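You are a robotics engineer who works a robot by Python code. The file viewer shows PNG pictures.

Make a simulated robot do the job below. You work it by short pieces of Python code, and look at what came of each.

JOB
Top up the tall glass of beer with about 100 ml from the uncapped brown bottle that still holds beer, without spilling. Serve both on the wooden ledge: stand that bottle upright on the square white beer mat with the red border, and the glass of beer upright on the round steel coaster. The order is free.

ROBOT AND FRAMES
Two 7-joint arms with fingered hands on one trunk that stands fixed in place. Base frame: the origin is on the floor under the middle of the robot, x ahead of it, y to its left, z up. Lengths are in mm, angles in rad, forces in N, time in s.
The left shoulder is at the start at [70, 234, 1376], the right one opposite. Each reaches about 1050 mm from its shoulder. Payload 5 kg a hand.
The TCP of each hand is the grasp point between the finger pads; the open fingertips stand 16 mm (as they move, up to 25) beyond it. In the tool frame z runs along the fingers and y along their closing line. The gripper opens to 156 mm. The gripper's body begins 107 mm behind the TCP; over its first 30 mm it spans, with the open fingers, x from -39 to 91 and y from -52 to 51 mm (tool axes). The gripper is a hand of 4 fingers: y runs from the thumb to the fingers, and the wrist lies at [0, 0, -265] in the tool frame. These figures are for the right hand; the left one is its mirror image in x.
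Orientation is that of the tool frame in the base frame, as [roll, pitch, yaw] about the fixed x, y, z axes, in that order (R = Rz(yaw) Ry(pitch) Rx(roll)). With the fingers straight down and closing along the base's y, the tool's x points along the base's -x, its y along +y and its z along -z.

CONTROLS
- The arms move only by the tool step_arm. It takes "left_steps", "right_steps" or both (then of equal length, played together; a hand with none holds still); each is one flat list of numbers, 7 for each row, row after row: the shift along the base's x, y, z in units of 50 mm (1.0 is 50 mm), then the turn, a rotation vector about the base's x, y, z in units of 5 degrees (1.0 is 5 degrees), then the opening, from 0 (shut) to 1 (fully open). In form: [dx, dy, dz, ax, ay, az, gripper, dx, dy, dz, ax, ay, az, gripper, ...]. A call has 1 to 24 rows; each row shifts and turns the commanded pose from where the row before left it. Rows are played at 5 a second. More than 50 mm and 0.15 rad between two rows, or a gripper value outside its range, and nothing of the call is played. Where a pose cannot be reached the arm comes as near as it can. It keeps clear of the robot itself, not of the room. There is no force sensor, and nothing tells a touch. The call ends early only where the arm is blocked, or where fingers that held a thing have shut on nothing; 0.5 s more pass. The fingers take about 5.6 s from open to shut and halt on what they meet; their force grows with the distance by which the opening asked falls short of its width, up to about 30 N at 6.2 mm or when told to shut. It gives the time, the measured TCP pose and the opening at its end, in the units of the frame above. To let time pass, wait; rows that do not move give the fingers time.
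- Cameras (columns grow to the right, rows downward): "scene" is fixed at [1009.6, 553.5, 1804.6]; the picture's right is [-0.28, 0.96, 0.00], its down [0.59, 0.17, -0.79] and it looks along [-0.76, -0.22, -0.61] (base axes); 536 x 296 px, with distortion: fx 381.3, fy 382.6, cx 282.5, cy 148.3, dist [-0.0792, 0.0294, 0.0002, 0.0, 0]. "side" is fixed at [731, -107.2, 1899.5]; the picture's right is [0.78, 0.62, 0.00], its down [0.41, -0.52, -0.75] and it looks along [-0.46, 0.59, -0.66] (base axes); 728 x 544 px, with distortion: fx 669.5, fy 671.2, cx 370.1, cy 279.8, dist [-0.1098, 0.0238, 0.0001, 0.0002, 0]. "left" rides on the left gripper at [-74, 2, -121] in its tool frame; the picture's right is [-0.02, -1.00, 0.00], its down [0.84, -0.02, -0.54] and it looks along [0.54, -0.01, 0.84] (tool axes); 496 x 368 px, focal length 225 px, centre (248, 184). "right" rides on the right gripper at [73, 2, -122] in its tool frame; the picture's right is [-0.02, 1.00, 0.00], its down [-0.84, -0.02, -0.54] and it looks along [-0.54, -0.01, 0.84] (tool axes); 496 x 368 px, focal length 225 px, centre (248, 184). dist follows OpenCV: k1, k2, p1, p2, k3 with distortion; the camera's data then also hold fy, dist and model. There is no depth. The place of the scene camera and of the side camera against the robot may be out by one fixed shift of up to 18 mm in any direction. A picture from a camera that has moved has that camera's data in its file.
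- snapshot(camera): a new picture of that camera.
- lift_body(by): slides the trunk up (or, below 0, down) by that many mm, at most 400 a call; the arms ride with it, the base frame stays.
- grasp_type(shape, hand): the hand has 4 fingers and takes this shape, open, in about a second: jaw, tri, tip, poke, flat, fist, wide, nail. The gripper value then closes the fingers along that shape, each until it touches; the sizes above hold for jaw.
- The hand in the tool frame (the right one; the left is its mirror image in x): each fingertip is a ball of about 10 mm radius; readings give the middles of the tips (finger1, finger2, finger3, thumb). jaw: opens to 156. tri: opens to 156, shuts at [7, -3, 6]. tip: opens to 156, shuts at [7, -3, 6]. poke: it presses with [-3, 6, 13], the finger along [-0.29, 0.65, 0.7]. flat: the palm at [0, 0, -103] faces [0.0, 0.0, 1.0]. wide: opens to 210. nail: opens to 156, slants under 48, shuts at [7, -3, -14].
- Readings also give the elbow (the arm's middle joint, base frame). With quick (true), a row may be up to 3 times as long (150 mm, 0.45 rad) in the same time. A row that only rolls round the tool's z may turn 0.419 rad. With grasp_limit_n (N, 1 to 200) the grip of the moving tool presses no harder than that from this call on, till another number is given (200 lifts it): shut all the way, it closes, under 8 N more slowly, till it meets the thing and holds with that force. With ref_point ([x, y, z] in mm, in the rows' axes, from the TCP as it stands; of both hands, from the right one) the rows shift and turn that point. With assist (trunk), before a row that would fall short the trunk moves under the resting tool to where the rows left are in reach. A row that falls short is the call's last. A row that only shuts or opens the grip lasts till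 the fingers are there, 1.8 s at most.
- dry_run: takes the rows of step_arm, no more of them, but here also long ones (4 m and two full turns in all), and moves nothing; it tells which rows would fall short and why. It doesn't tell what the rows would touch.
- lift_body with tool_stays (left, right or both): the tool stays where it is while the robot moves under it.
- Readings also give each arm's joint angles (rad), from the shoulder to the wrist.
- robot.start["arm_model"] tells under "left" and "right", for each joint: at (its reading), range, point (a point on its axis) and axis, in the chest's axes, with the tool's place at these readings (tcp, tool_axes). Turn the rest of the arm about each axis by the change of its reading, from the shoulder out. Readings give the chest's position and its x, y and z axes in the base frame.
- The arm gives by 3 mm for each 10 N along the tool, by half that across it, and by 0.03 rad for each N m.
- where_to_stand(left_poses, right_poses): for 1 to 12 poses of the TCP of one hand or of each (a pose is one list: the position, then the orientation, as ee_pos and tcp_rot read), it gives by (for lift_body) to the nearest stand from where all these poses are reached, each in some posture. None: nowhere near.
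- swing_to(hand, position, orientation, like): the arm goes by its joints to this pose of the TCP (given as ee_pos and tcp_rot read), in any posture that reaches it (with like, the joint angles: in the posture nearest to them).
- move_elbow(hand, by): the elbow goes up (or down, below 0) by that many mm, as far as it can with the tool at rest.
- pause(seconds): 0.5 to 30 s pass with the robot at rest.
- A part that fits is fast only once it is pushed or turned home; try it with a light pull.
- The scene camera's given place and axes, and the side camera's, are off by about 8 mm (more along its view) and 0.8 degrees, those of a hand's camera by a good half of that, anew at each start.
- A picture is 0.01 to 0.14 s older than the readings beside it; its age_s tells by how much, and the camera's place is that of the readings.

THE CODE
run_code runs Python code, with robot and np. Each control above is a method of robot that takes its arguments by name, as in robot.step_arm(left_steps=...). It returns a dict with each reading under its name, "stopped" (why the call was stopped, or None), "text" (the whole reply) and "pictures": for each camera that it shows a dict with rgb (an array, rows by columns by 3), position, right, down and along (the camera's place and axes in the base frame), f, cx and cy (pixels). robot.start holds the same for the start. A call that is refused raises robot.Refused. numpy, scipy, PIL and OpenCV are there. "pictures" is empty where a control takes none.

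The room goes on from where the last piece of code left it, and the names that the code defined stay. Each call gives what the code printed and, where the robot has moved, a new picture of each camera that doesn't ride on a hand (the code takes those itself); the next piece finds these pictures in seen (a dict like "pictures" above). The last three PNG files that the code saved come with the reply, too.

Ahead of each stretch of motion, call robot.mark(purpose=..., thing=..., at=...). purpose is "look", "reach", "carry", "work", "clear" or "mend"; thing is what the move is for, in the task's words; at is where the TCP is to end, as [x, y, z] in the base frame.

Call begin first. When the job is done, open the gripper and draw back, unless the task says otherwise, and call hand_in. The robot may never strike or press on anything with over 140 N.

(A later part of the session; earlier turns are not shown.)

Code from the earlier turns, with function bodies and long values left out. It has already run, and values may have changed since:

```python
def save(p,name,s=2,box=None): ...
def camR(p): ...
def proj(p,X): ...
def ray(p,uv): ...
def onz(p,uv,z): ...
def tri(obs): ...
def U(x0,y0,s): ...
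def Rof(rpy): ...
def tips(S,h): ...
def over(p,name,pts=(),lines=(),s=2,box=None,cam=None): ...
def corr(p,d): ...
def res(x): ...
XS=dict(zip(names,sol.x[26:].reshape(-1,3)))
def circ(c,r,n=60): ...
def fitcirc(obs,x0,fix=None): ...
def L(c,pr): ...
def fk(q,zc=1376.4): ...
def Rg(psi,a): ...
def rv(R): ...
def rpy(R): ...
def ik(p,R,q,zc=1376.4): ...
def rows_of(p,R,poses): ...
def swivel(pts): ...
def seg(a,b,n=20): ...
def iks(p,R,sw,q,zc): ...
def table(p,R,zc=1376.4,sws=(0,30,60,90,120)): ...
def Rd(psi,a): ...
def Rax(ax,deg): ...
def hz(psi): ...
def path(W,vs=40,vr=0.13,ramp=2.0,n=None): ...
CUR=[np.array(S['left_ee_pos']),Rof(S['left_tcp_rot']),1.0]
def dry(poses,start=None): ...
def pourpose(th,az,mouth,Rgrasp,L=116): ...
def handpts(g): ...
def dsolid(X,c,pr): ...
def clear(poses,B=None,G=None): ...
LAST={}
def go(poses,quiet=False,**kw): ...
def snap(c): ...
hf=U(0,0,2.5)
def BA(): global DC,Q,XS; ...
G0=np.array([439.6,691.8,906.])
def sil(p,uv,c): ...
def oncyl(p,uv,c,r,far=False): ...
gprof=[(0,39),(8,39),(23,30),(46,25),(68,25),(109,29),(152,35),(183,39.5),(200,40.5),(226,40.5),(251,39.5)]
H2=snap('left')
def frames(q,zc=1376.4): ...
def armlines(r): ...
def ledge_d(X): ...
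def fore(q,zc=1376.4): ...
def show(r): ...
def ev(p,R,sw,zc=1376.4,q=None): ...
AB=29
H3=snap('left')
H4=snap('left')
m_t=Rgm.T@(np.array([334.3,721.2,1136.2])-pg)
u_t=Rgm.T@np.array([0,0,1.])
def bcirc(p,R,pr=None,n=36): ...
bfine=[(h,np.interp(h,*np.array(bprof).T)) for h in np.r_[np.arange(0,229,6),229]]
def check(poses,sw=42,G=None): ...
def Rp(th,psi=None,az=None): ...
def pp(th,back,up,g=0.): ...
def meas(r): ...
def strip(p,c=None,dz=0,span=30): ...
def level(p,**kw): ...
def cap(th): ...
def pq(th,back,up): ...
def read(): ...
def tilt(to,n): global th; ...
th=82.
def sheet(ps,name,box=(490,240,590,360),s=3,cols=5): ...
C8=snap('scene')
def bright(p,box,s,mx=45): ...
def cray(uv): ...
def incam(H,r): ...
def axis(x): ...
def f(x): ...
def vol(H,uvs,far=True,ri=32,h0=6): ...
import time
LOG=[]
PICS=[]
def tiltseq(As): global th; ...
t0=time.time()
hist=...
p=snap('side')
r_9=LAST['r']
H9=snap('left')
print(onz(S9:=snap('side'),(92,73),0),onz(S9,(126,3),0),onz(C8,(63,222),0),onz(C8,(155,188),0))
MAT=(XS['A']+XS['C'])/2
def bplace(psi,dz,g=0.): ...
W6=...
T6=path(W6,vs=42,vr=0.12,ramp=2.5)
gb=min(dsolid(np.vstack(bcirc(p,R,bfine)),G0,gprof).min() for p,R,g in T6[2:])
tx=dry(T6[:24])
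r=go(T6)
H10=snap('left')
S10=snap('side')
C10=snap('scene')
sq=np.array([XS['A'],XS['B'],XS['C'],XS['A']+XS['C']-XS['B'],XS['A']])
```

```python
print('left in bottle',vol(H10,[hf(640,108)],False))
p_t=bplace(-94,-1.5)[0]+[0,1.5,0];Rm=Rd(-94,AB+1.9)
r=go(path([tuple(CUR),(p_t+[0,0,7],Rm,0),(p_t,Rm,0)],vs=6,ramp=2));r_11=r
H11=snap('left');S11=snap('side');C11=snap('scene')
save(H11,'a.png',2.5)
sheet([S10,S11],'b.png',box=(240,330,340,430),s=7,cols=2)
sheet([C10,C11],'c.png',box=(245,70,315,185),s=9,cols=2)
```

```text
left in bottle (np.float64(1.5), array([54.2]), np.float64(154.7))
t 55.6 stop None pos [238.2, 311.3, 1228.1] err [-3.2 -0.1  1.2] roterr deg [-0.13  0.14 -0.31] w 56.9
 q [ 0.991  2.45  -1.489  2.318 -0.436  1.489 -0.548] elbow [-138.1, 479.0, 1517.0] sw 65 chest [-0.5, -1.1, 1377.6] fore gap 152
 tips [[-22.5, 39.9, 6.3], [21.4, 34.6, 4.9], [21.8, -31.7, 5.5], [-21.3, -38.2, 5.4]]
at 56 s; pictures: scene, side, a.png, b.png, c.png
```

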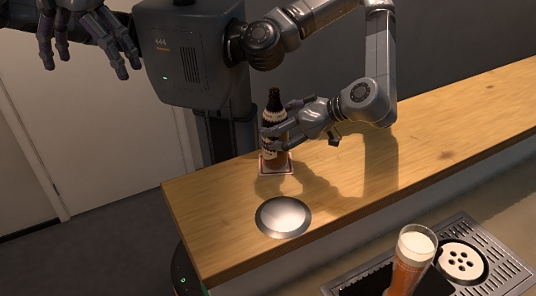

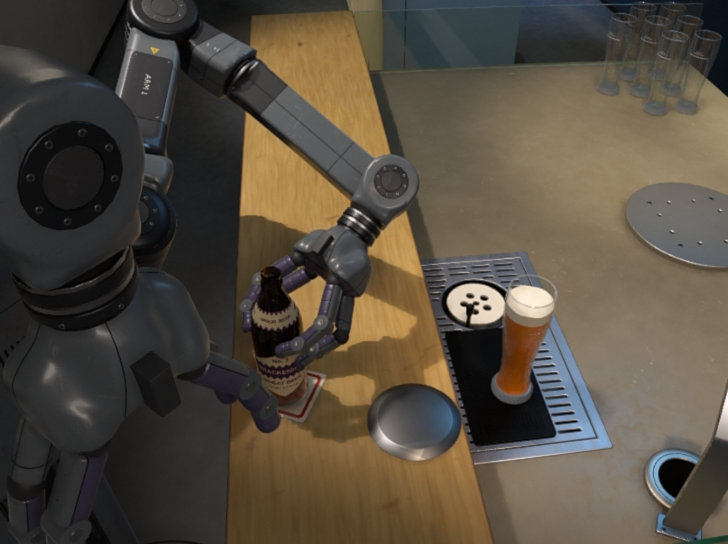

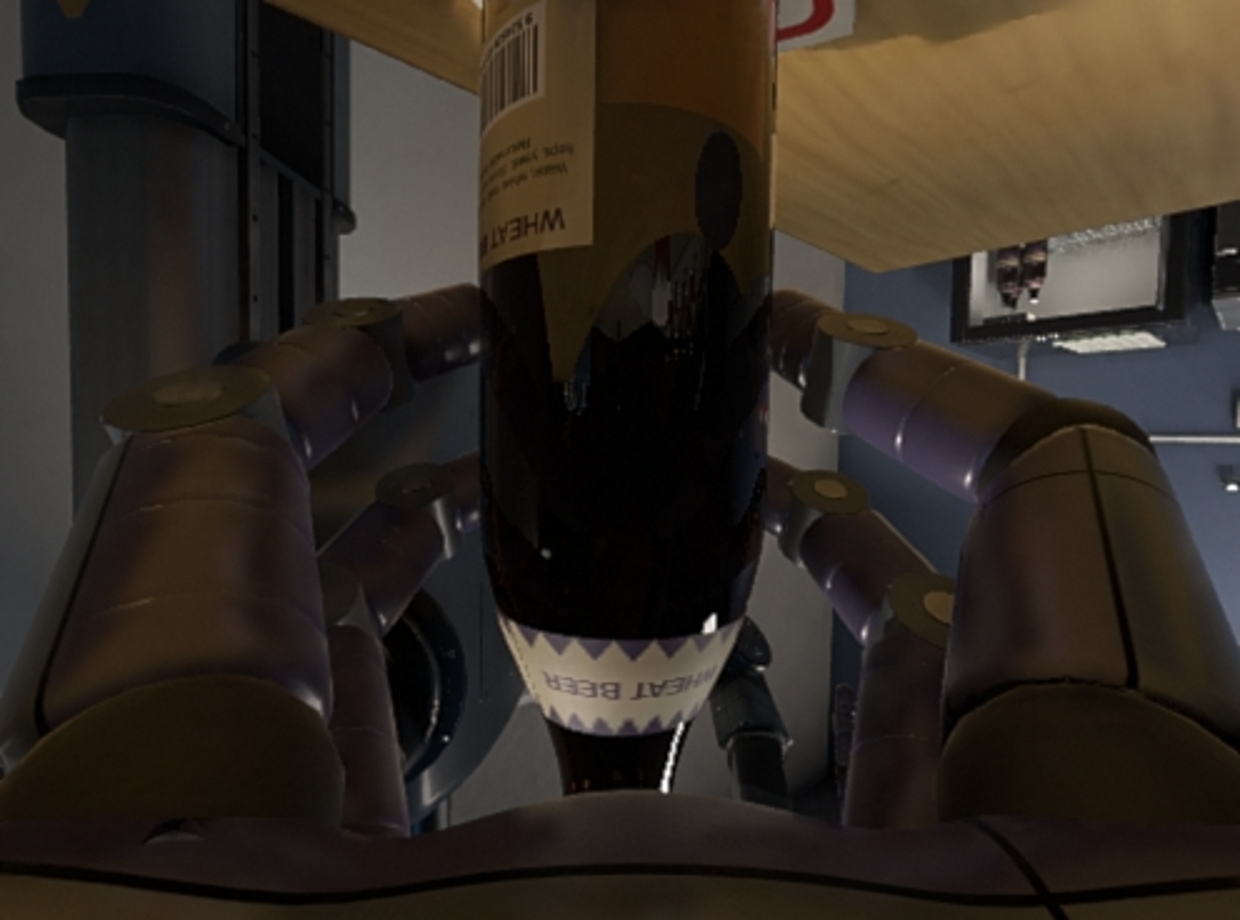

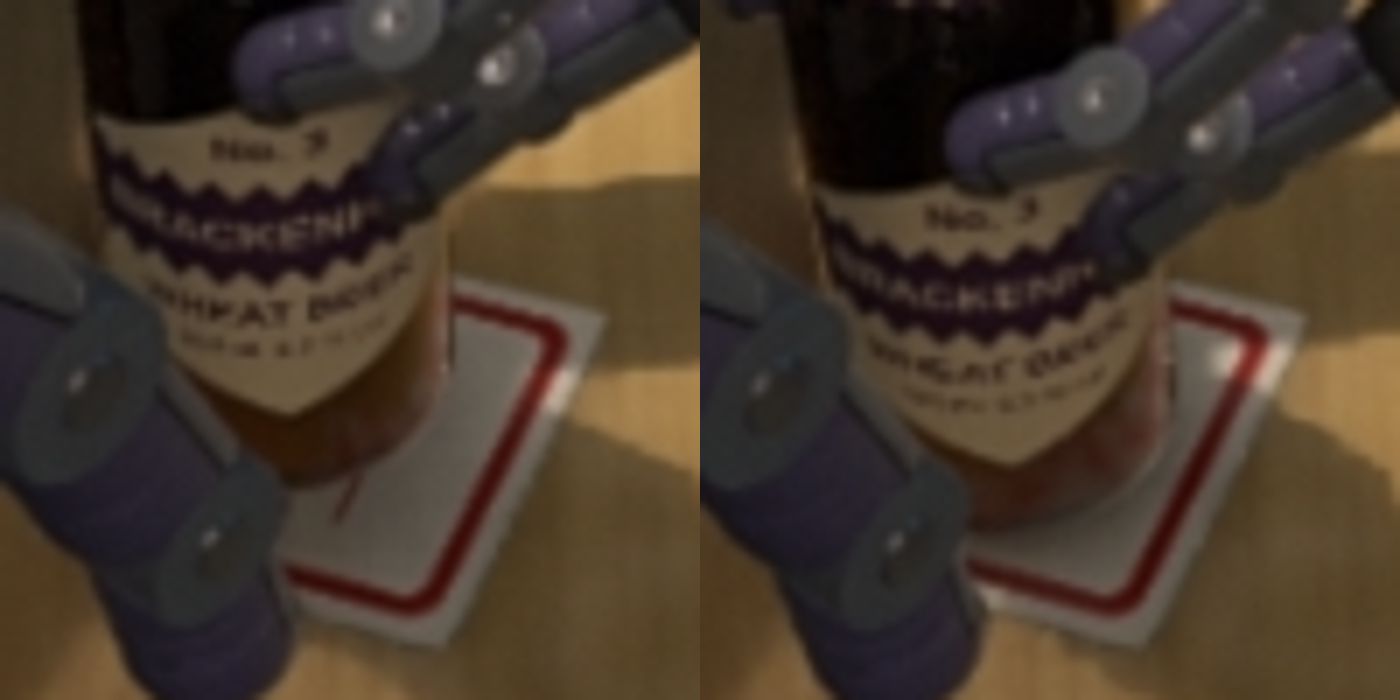

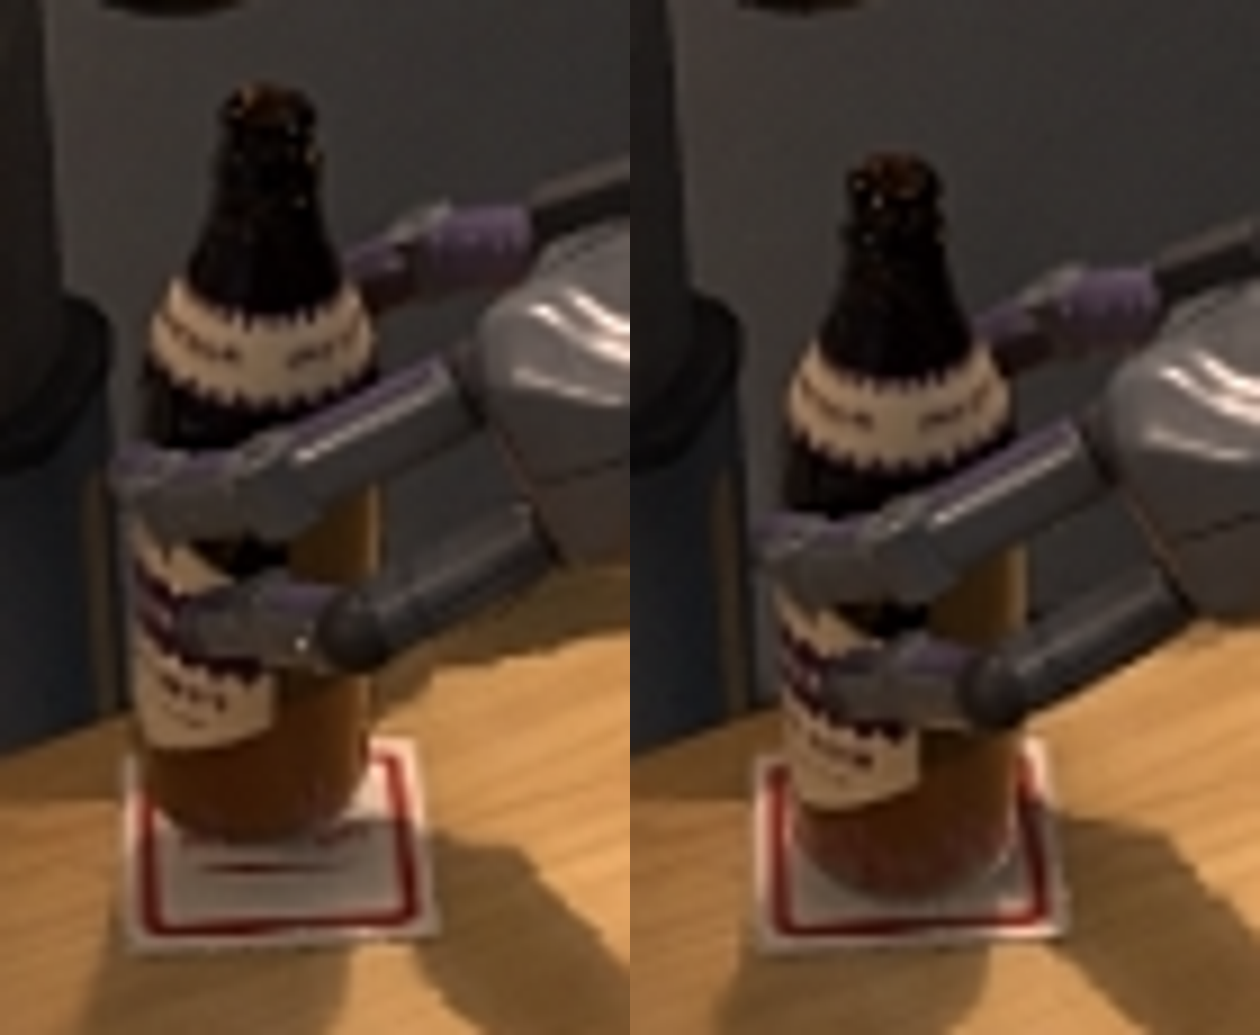

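```python
for psi in(-40,-50,-58):
    for a in(12,16,20):
        p=np.array([439.6,691.8,1064.])+3*hz(psi);R=Rd(psi,a)
        o=[ev(p,R,sw) for sw in(35,55,75)]
        print(psi,a,'gap',[round(x[2]) for x in o],o[1][0].round(2))
COA=XS['coast'].copy();print(COA)
for psi in(-55,-65):
    table(COA+[0,0,157],Rd(psi,16),sws=(50,70,90))
```

```text
-40 12 gap [4, -9, -25] [ 1.46  1.79 -2.35  1.18  0.36  1.38 -0.77]
-40 16 gap [14, 3, -12] [ 1.31  1.81 -2.19  1.22  0.31  1.33 -0.74]
-40 20 gap [25, 16, 2] [ 1.19  1.83 -2.06  1.25  0.26  1.28 -0.71]
-50 12 gap [32, 17, -1] [ 2.02  1.66 -2.94  0.94  0.31  1.61 -0.76]
-50 16 gap [43, 29, 11] [ 1.57  1.67 -2.47  0.99  0.26  1.55 -0.74]
-50 20 gap [54, 42, 24] [ 1.25  1.7  -2.14  1.03  0.2   1.49 -0.72]
-58 12 gap [48, 34, 17] [ 0.48  1.45 -1.48  0.7   0.33  1.81 -0.78]
-58 16 gap [61, 47, 29] [ 0.38  1.51 -1.34  0.77  0.25  1.74 -0.77]
-58 20 gap [73, 59, 41] [ 2.9   1.58  2.46  0.83  0.19  1.68 -0.75]
[ 421.16168026  388.86768318 1123.52359679]
  sw 50 [ 0.65  2.44 -1.35  2.26  0.37  1.1  -0.69] err 0.0 OK fore 240 hand 167 [ -75.  484. 1578.] [ 275.  597. 1353.]
  sw 70 [ 1.09  2.34 -1.55  2.21  0.02  1.04 -0.38] err 0.0 OK fore 240 hand 167 [-125.  509. 1480.] [ 275.  597. 1353.]
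  sw 90 [-1.57  0.83  1.35  2.15 -0.34  1.09 -0.06] err 0.0 -- fore 240 hand 167 [-144.  514. 1369.] [ 275.  597. 1353.]
  sw 50 [ 0.57  2.34 -1.25  2.13  0.29  1.24 -0.67] err 0.0 OK fore 240 hand 167 [ -42.  507. 1570.] [ 314.  619. 1353.]
  sw 70 [ 1.03  2.22 -1.48  2.08 -0.02  1.2  -0.39] err 0.0 OK fore 240 hand 167 [ -89.  533. 1475.] [ 314.  619. 1353.]
  sw 90 [-1.56  0.96  1.36  2.03 -0.33  1.25 -0.1 ] err 0.0 -- fore 240 hand 167 [-106.  539. 1368.] [ 314.  619. 1353.]
at 56 s; pictures: none, as the robot has not moved
```

```python
B1=MAT.copy();PSG=-52;AG=21;RG_=Rd(PSG,AG)
pgl=np.array([439.6,691.8,1064.])+2*hz(PSG)
preg=pgl-85*hz(PSG)+[0,0,35]
p0=CUR[0].copy()
W7=[(p0,CUR[1],.64),(p0-90*hz(-94)+[0,0,14],CUR[1],.68),(np.array([285,600,1245.]),Rd(-70,26),.7),(np.array([355,745,1190.]),Rd(-54,22),.7),(preg,RG_,.7)]
T7=path(W7,vs=42,vr=0.12,ramp=2.5);clear(T7,B=B1);print([round(ev(p,R,65)[2]) for p,R,g in T7]);print(len(T7),dry(T7+[(pgl,RG_,.7)]))
```

```text
[ 242.  320. 1229.] g0.64 ledge 78 bottle 12 glass 232 wrist [ 258.  546. 1365.] reach 365
[ 243.  344. 1233.] g0.65 ledge 83 bottle 14 glass 225 wrist [ 259.  571. 1370.] reach 387
[ 246.  385. 1240.] g0.67 ledge 89 bottle 33 glass 200 wrist [ 262.  612. 1376.] reach 425
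[ 250.  427. 1242.] g0.68 ledge 91 bottle 61 glass 179 wrist [ 254.  655. 1376.] reach 461
[ 256.  468. 1243.] g0.69 ledge 92 bottle 91 glass 167 wrist [ 240.  699. 1373.] reach 496
[ 263.  509. 1244.] g0.69 ledge 93 bottle 123 glass 142 wrist [ 227.  740. 1370.] reach 530
[ 272.  550. 1245.] g0.69 ledge 94 bottle 157 glass 117 wrist [ 216.  779. 1366.] reach 565
[ 282.  590. 1245.] g0.70 ledge 94 bottle 191 glass 94 wrist [ 206.  815. 1362.] reach 598
[ 295.  630. 1243.] g0.70 ledge 92 bottle 227 glass 68 wrist [ 201.  851. 1356.] reach 632
[ 309.  668. 1234.] g0.70 ledge 83 bottle 262 glass 50 wrist [ 202.  885. 1344.] reach 666
[ 326.  704. 1221.] g0.70 ledge 74 bottle 297 glass 39 wrist [ 205.  915. 1327.] reach 697
[ 345.  736. 1202.] g0.70 ledge 75 bottle 328 glass 41 wrist [ 209.  939. 1304.] reach 724
[ 366.  751. 1170.] g0.70 ledge 78 bottle 345 glass 41 wrist [ 219.  948. 1268.] reach 739
[ 379.  756. 1131.] g0.70 ledge 85 bottle 353 glass 37 wrist [ 229.  952. 1227.] reach 751
[ 386.  757. 1107.] g0.70 ledge 90 bottle 356 glass 38 wrist [ 235.  952. 1202.] reach 758
[ 389.  757. 1099.] g0.70 ledge 91 bottle 356 glass 39 wrist [ 236.  952. 1194.] reach 760
[154, 160, 167, 167, 165, 164, 163, 163, 163, 161, 155, 141, 116, 89, 72, 67]
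16 every row is in reach
left fingertips at the last pose, as now bent (base frame): [[406.0, 667.0, 1041.0], [420.0, 659.0, 1082.0], [473.0, 699.0, 1082.0], [467.0, 716.0, 1041.0]]
at 56 s; pictures: scene, side
```

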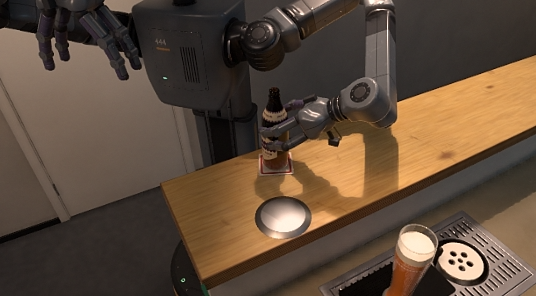

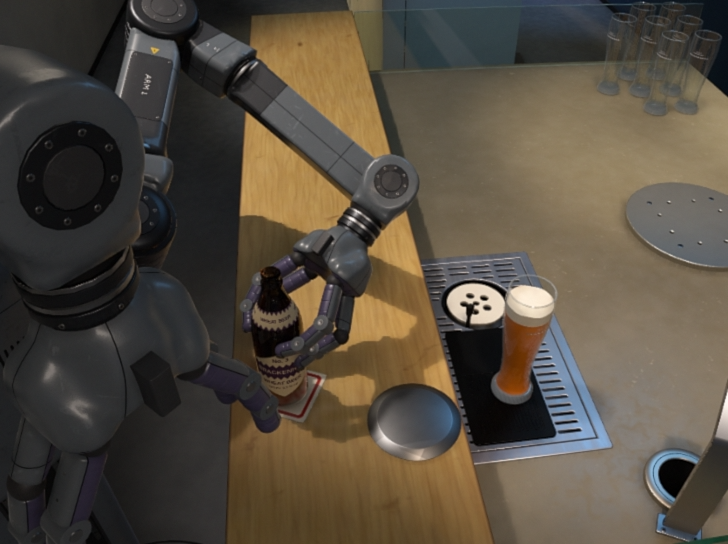

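```python
robot.mark(purpose='clear',thing='brown bottle',at=W7[1][0].tolist())
r=go([(p0,CUR[1],.64)])
if r['left_gripper_width']<95: r=go([(p0,CUR[1],.64)])
assert r['left_gripper_width']>93
robot.mark(purpose='reach',thing='tall glass of beer',at=pgl.tolist())
r=go(T7);r_12=r
H12=snap('left');S12=snap('side');C12=snap('scene');print(level(S12))
over(H12,'a.png',tips(r,'left'),lines=L(G0,gprof),s=2.5)
sheet([C11,C12],'c.png',box=(245,70,315,185),s=7,cols=2)
```

```text
t 57.0 stop None pos [239.9, 311.6, 1225.1] err [-1.5  0.2 -1.8] roterr deg [ 0.03  0.04 -0.16] w 99.5
 q [ 0.991  2.447 -1.492  2.316 -0.44   1.484 -0.552] elbow [-137.0, 484.5, 1517.9] sw 65 chest [-0.1, 0.0, 1377.6] fore gap 151
 tips [[-21.6, 59.9, 5.2], [22.2, 59.8, 6.1], [22.1, -60.4, 6.3], [-22.4, -59.4, 5.2]]
t 60.6 stop None pos [386.2, 755.7, 1099.5] err [-2.3 -1.5  0.5] roterr deg [-0.1  -0.03 -0.34] w 107.7
 q [ 0.878  1.609 -1.937  0.709  0.326  1.787 -0.756] elbow [75.1, 588.2, 1359.4] sw 49 chest [-0.2, 0.0, 1377.7] fore gap 76
 tips [[-22.5, 64.2, 6.0], [22.2, 64.6, 6.3], [22.4, -63.9, 7.0], [-22.8, -63.4, 5.7]]
(np.float64(1113.25), np.float64(1133.5))
at 61 s; pictures: scene, side, a.png, c.png
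```

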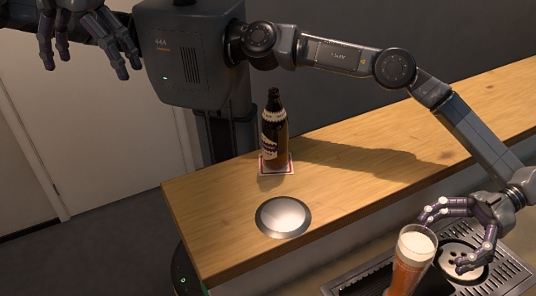

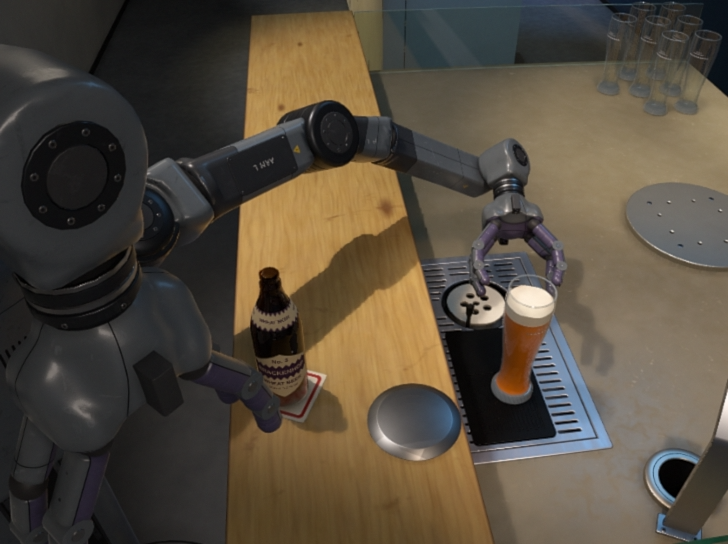

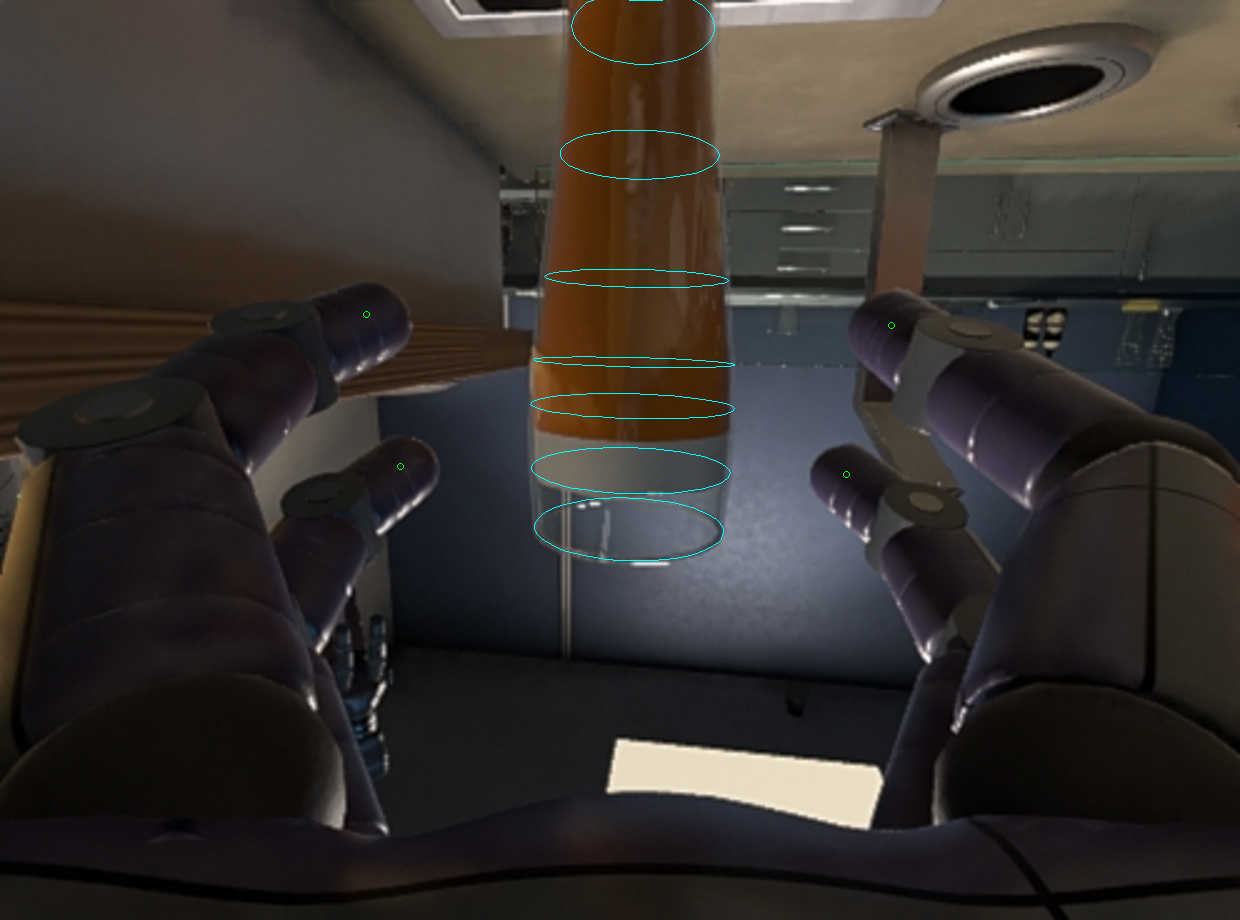

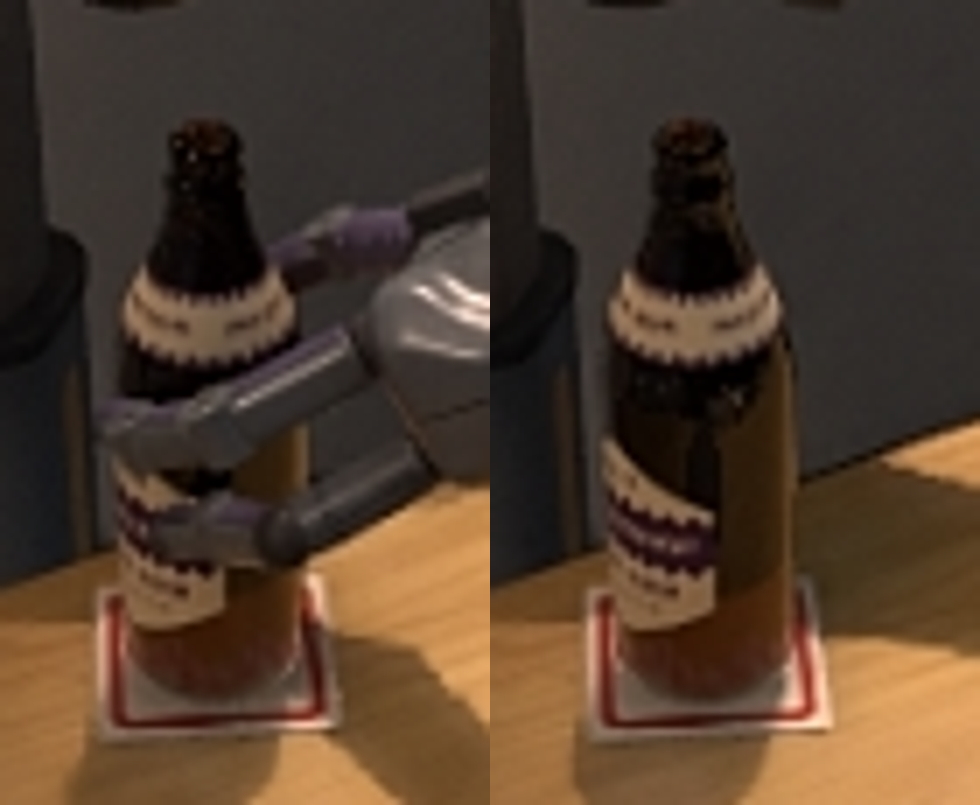

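```python
print('hand',oncyl(H12,hf(632,441),G0,39),'before',oncyl(H3,hf(830,637),G0,39),oncyl(H2,hf(725,545),G0,39),'scene',level(C12),[sil(H12,hf(*a),G0) for a in[(535,410),(730,412)]])
print('bottle',vol(H11,[hf(640,104)],False),vol(H4,[hf(650,275)],False))
pgc=pgl+[1.6,1.0,0]
T8=path([tuple(CUR),(pgc,RG_,.64)],vs=22,ramp=2);clear(T8,B=B1)
r=go(T8);r_13=r
H13=snap('left');S13=snap('side')
over(H13,'a.png',tips(r,'left'),lines=L(G0,gprof),s=2.5)
over(S13,'b.png',s=5,box=(440,200,620,420))
```

```text
hand 1114.847955646173 before 1091.633038277117 1092.6118675698403 scene (np.float64(1114.5), np.float64(1133.0)) [(np.float64(1109.5), np.float64(38.9)), (np.float64(1108.3), np.float64(38.9))]
bottle (np.float64(0.7), array([54.5]), np.float64(155.3)) (np.float64(1.1), array([84.9]), np.float64(252.3))
[ 391.  754. 1097.] g0.70 ledge 91 bottle 354 glass 35 wrist [ 239.  949. 1192.] reach 758
[ 399.  744. 1092.] g0.69 ledge 90 bottle 348 glass 26 wrist [ 247.  939. 1187.] reach 752
[ 410.  731. 1085.] g0.68 ledge 89 bottle 340 glass 16 wrist [ 258.  926. 1180.] reach 744
[ 421.  718. 1078.] g0.66 ledge 88 bottle 333 glass 10 wrist [ 269.  913. 1173.] reach 737
[ 432.  704. 1071.] g0.65 ledge 87 bottle 326 glass 7 wrist [ 279.  899. 1166.] reach 729
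[ 440.  695. 1066.] g0.64 ledge 86 bottle 322 glass 8 wrist [ 287.  889. 1161.] reach 724
[ 442.  691. 1064.] g0.64 ledge 86 bottle 321 glass 8 wrist [ 290.  886. 1159.] reach 723
t 62.2 stop None pos [439.8, 689.7, 1063.4] err [-2.6 -1.5 -0.6] roterr deg [-0.1  -0.03 -0.34] w 100.6
 q [ 0.909  1.662 -1.855  0.998  0.236  1.536 -0.752] elbow [64.5, 583.1, 1372.1] sw 51 chest [-0.1, 0.0, 1377.7] fore gap 53
 tips [[-21.9, 60.1, 5.9], [21.8, 59.6, 7.5], [21.9, -59.4, 6.0], [-23.0, -59.8, 7.0]]
at 62 s; pictures: scene, side, a.png, b.png
```

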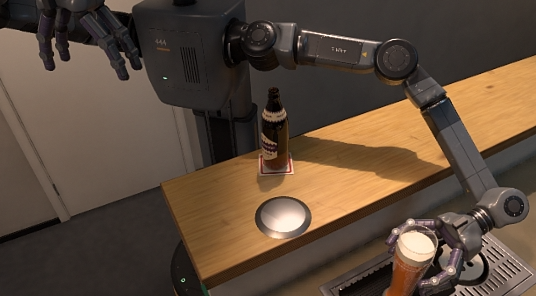

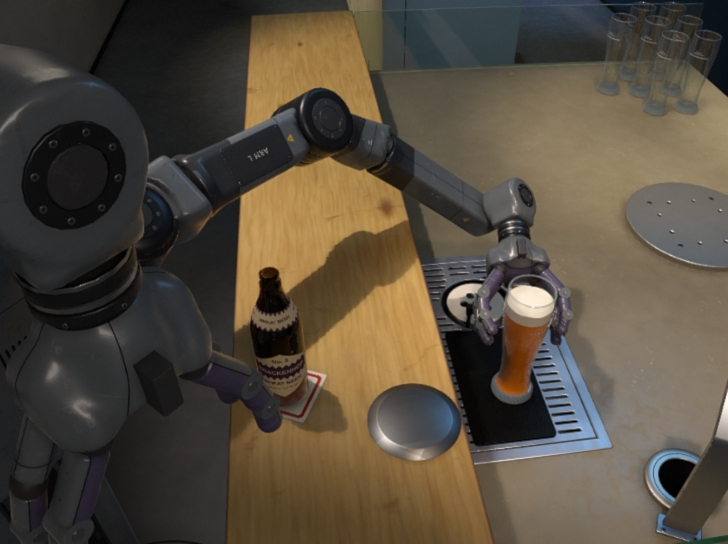

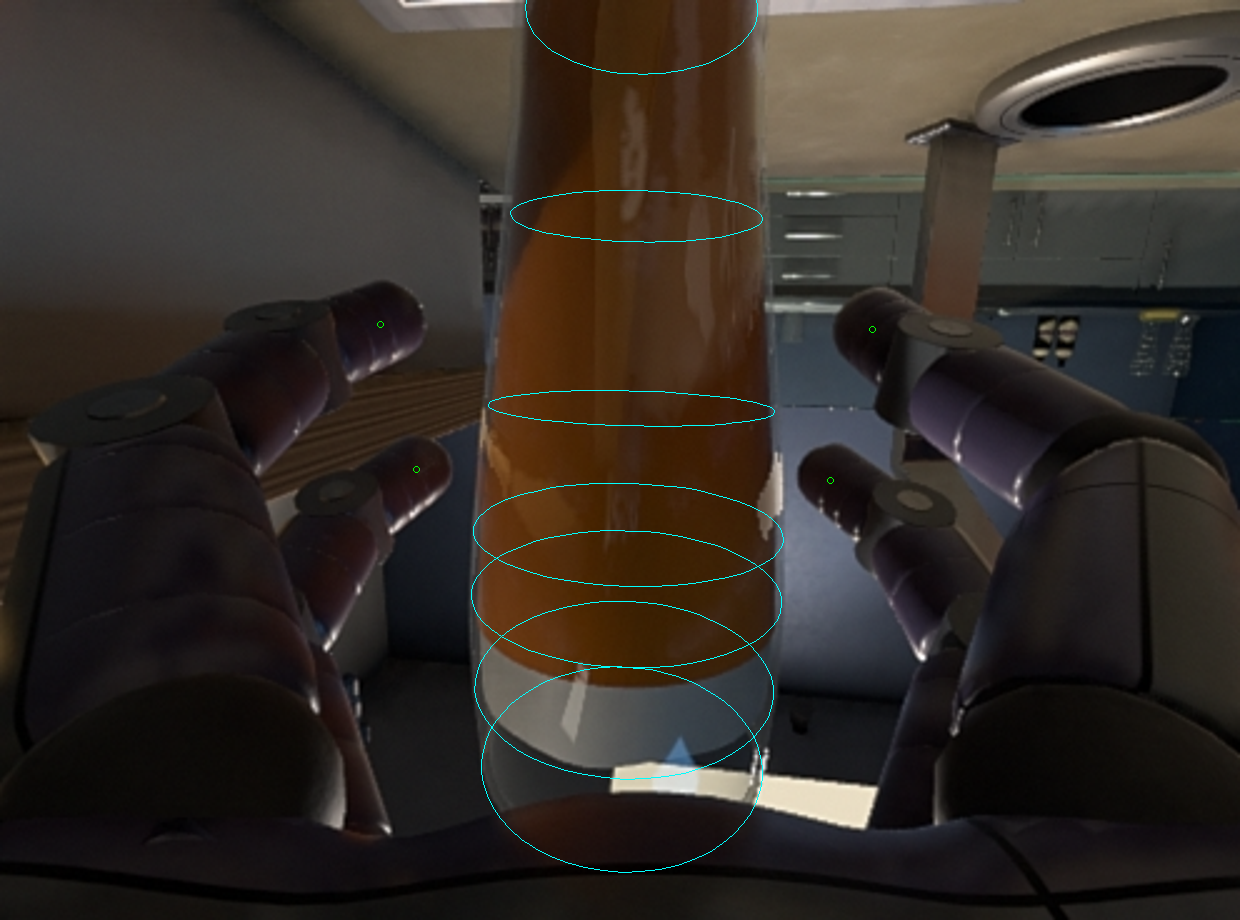

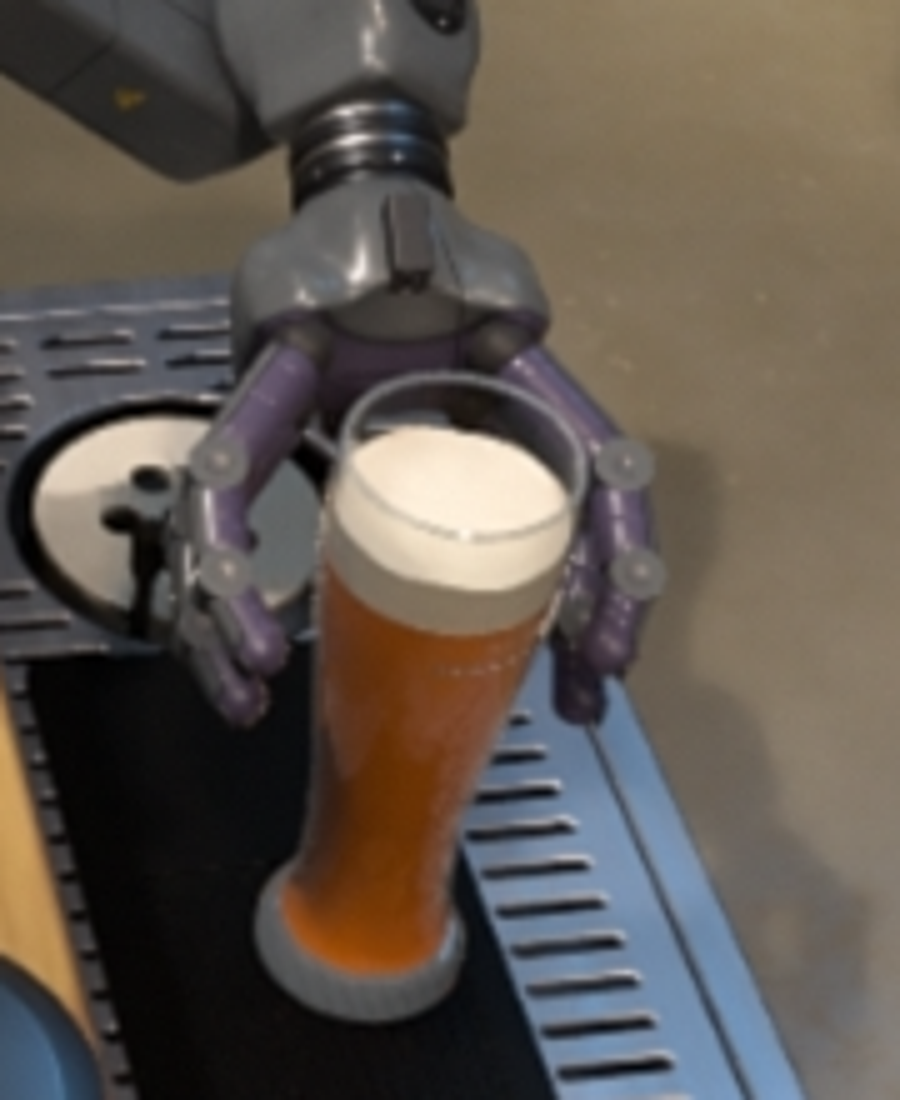

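```python
pgc=pgc+0.9*hz(PSG+90)-1.0*hz(PSG)
r=go([(pgc,RG_,.6),(pgc,RG_,0.)]);r_14=r
H14=snap('left');S14=snap('side');C14=snap('scene')
over(H14,'a.png',tips(r,'left'),lines=L(G0,gprof),s=2.5)
sheet([S13,S14],'b.png',box=(470,250,590,410),s=6,cols=2)
```

```text
t 65.1 stop None pos [439.2, 692.2, 1063.5] err [-3.3 -0.4 -0.5] roterr deg [ 0.05  0.05 -0.46] w 62.1
 q [ 0.908  1.66  -1.855  0.99   0.236  1.541 -0.75 ] elbow [64.8, 584.4, 1367.4] sw 51 chest [0.2, 0.1, 1377.6] fore gap 53
 tips [[-22.2, 40.2, 5.8], [21.5, 40.8, 5.7], [21.8, -40.8, 6.3], [-22.8, -40.1, 6.0]]
at 65 s; pictures: scene, side, a.png, b.png
```

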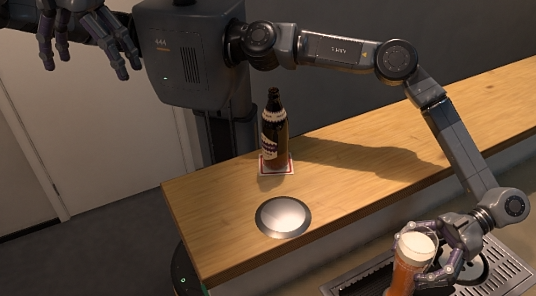

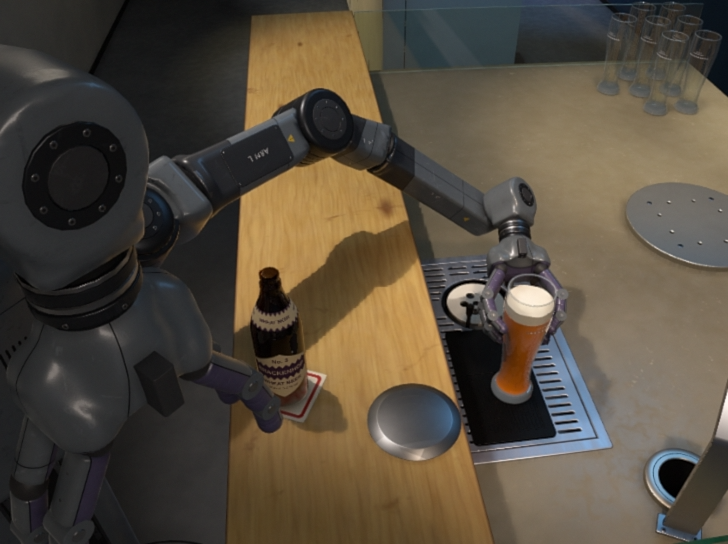

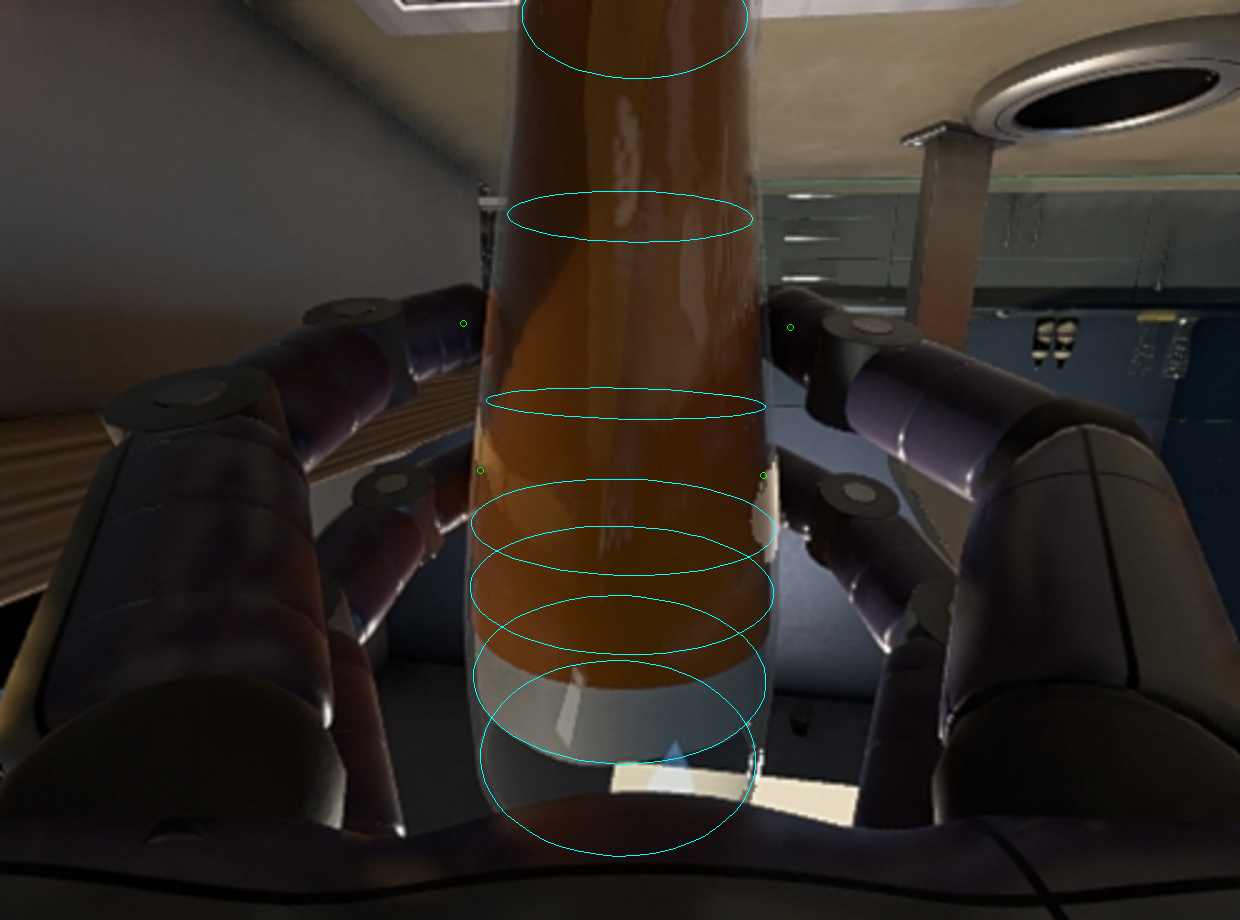

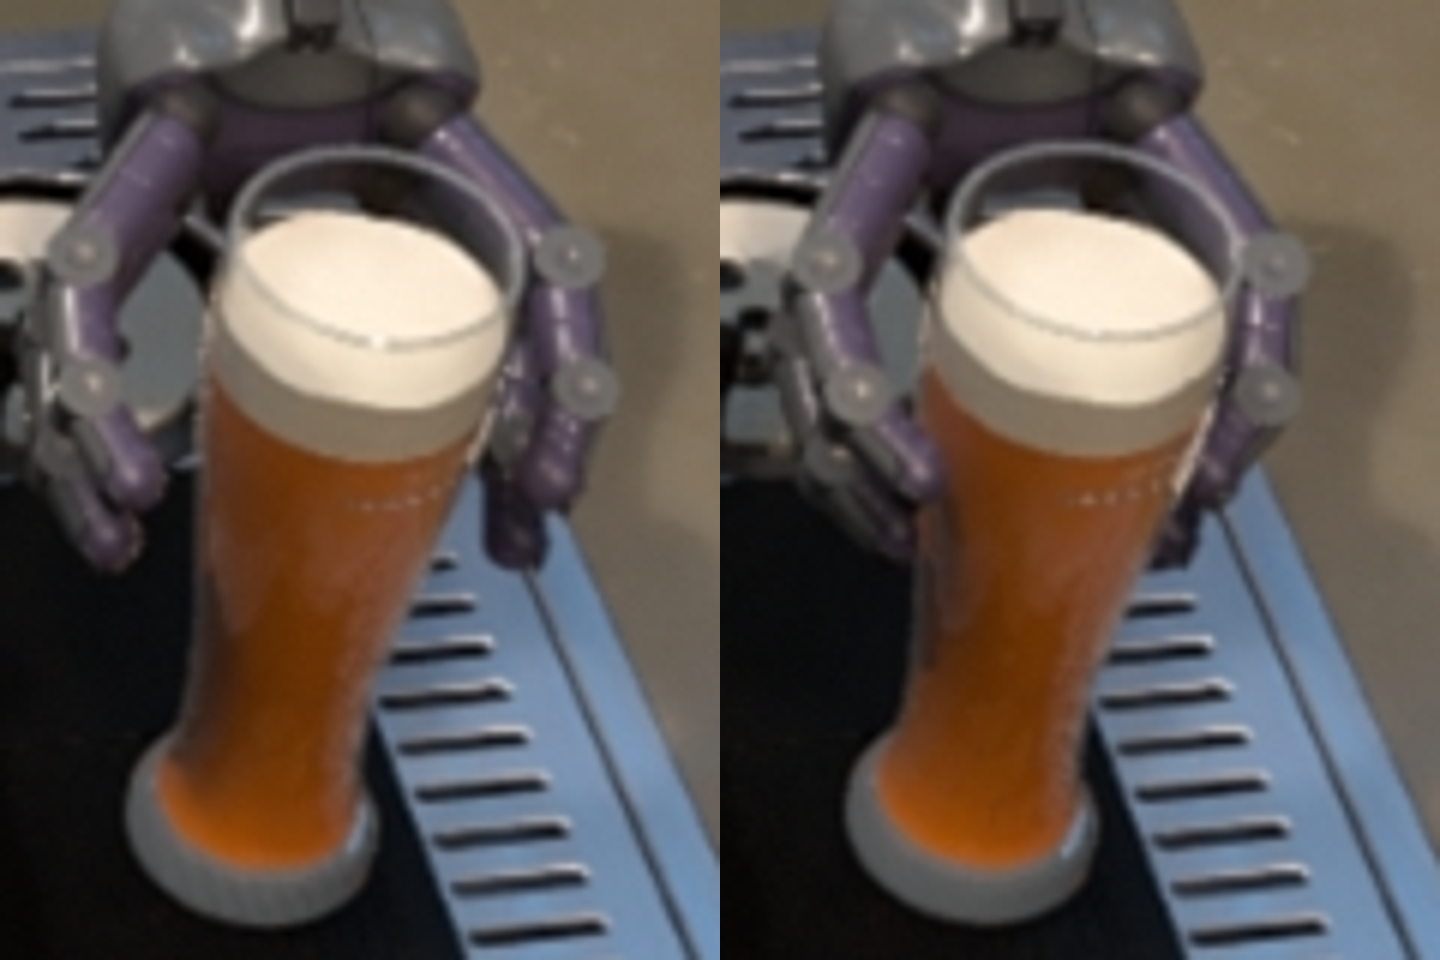

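```python
pg2,Rg2=meas(r_14);pg2=(pg2+np.array(r_13['left_ee_pos'])+[0.1,1.3,0])/2
gb_t=Rg2.T@(G0-pg2);gu_t=Rg2.T@np.array([0,0,1.])
def gcirc(p,R,pr=None,n=36):
    u=R@gu_t;m=p+R@gb_t;e1=np.cross(u,R[:,1]);e1/=np.linalg.norm(e1);e2=np.cross(u,e1);a=np.linspace(0,2*np.pi,n)[:,None]
    return [m+h*u+r*(np.cos(a)*e1+np.sin(a)*e2) for h,r in (pr or gprof)]
robot.mark(purpose='carry',thing='glass of beer to the round steel coaster',at=(COA+[0,0,157]).tolist())
r=go(path([tuple(CUR),(CUR[0]+[0,0,60],RG_,0)],vs=16,ramp=3));r_15=r
H15=snap('left');S15=snap('side');C15=snap('scene')
over(H15,'a.png',tips(r,'left'),lines=gcirc(*meas(r)),s=2.5)
over(S15,'b.png',lines=gcirc(*meas(r),[gprof[0],gprof[-1]]),s=6,box=(460,220,610,410))
```

```text
t 67.4 stop None pos [440.5, 692.5, 1124.0] err [-2.  -0.1  0. ] roterr deg [-0.18 -0.02 -0.33] w 61.7
 q [ 0.986  1.766 -1.768  1.077  0.117  1.534 -0.627] elbow [36.9, 583.0, 1390.0] sw 59 chest [1.9, 1.8, 1375.2] fore gap 88
 tips [[-22.2, 40.2, 5.8], [21.5, 40.8, 5.7], [21.8, -40.8, 6.3], [-22.8, -40.1, 6.0]]
at 67 s; pictures: scene, side, a.png, b.png
```

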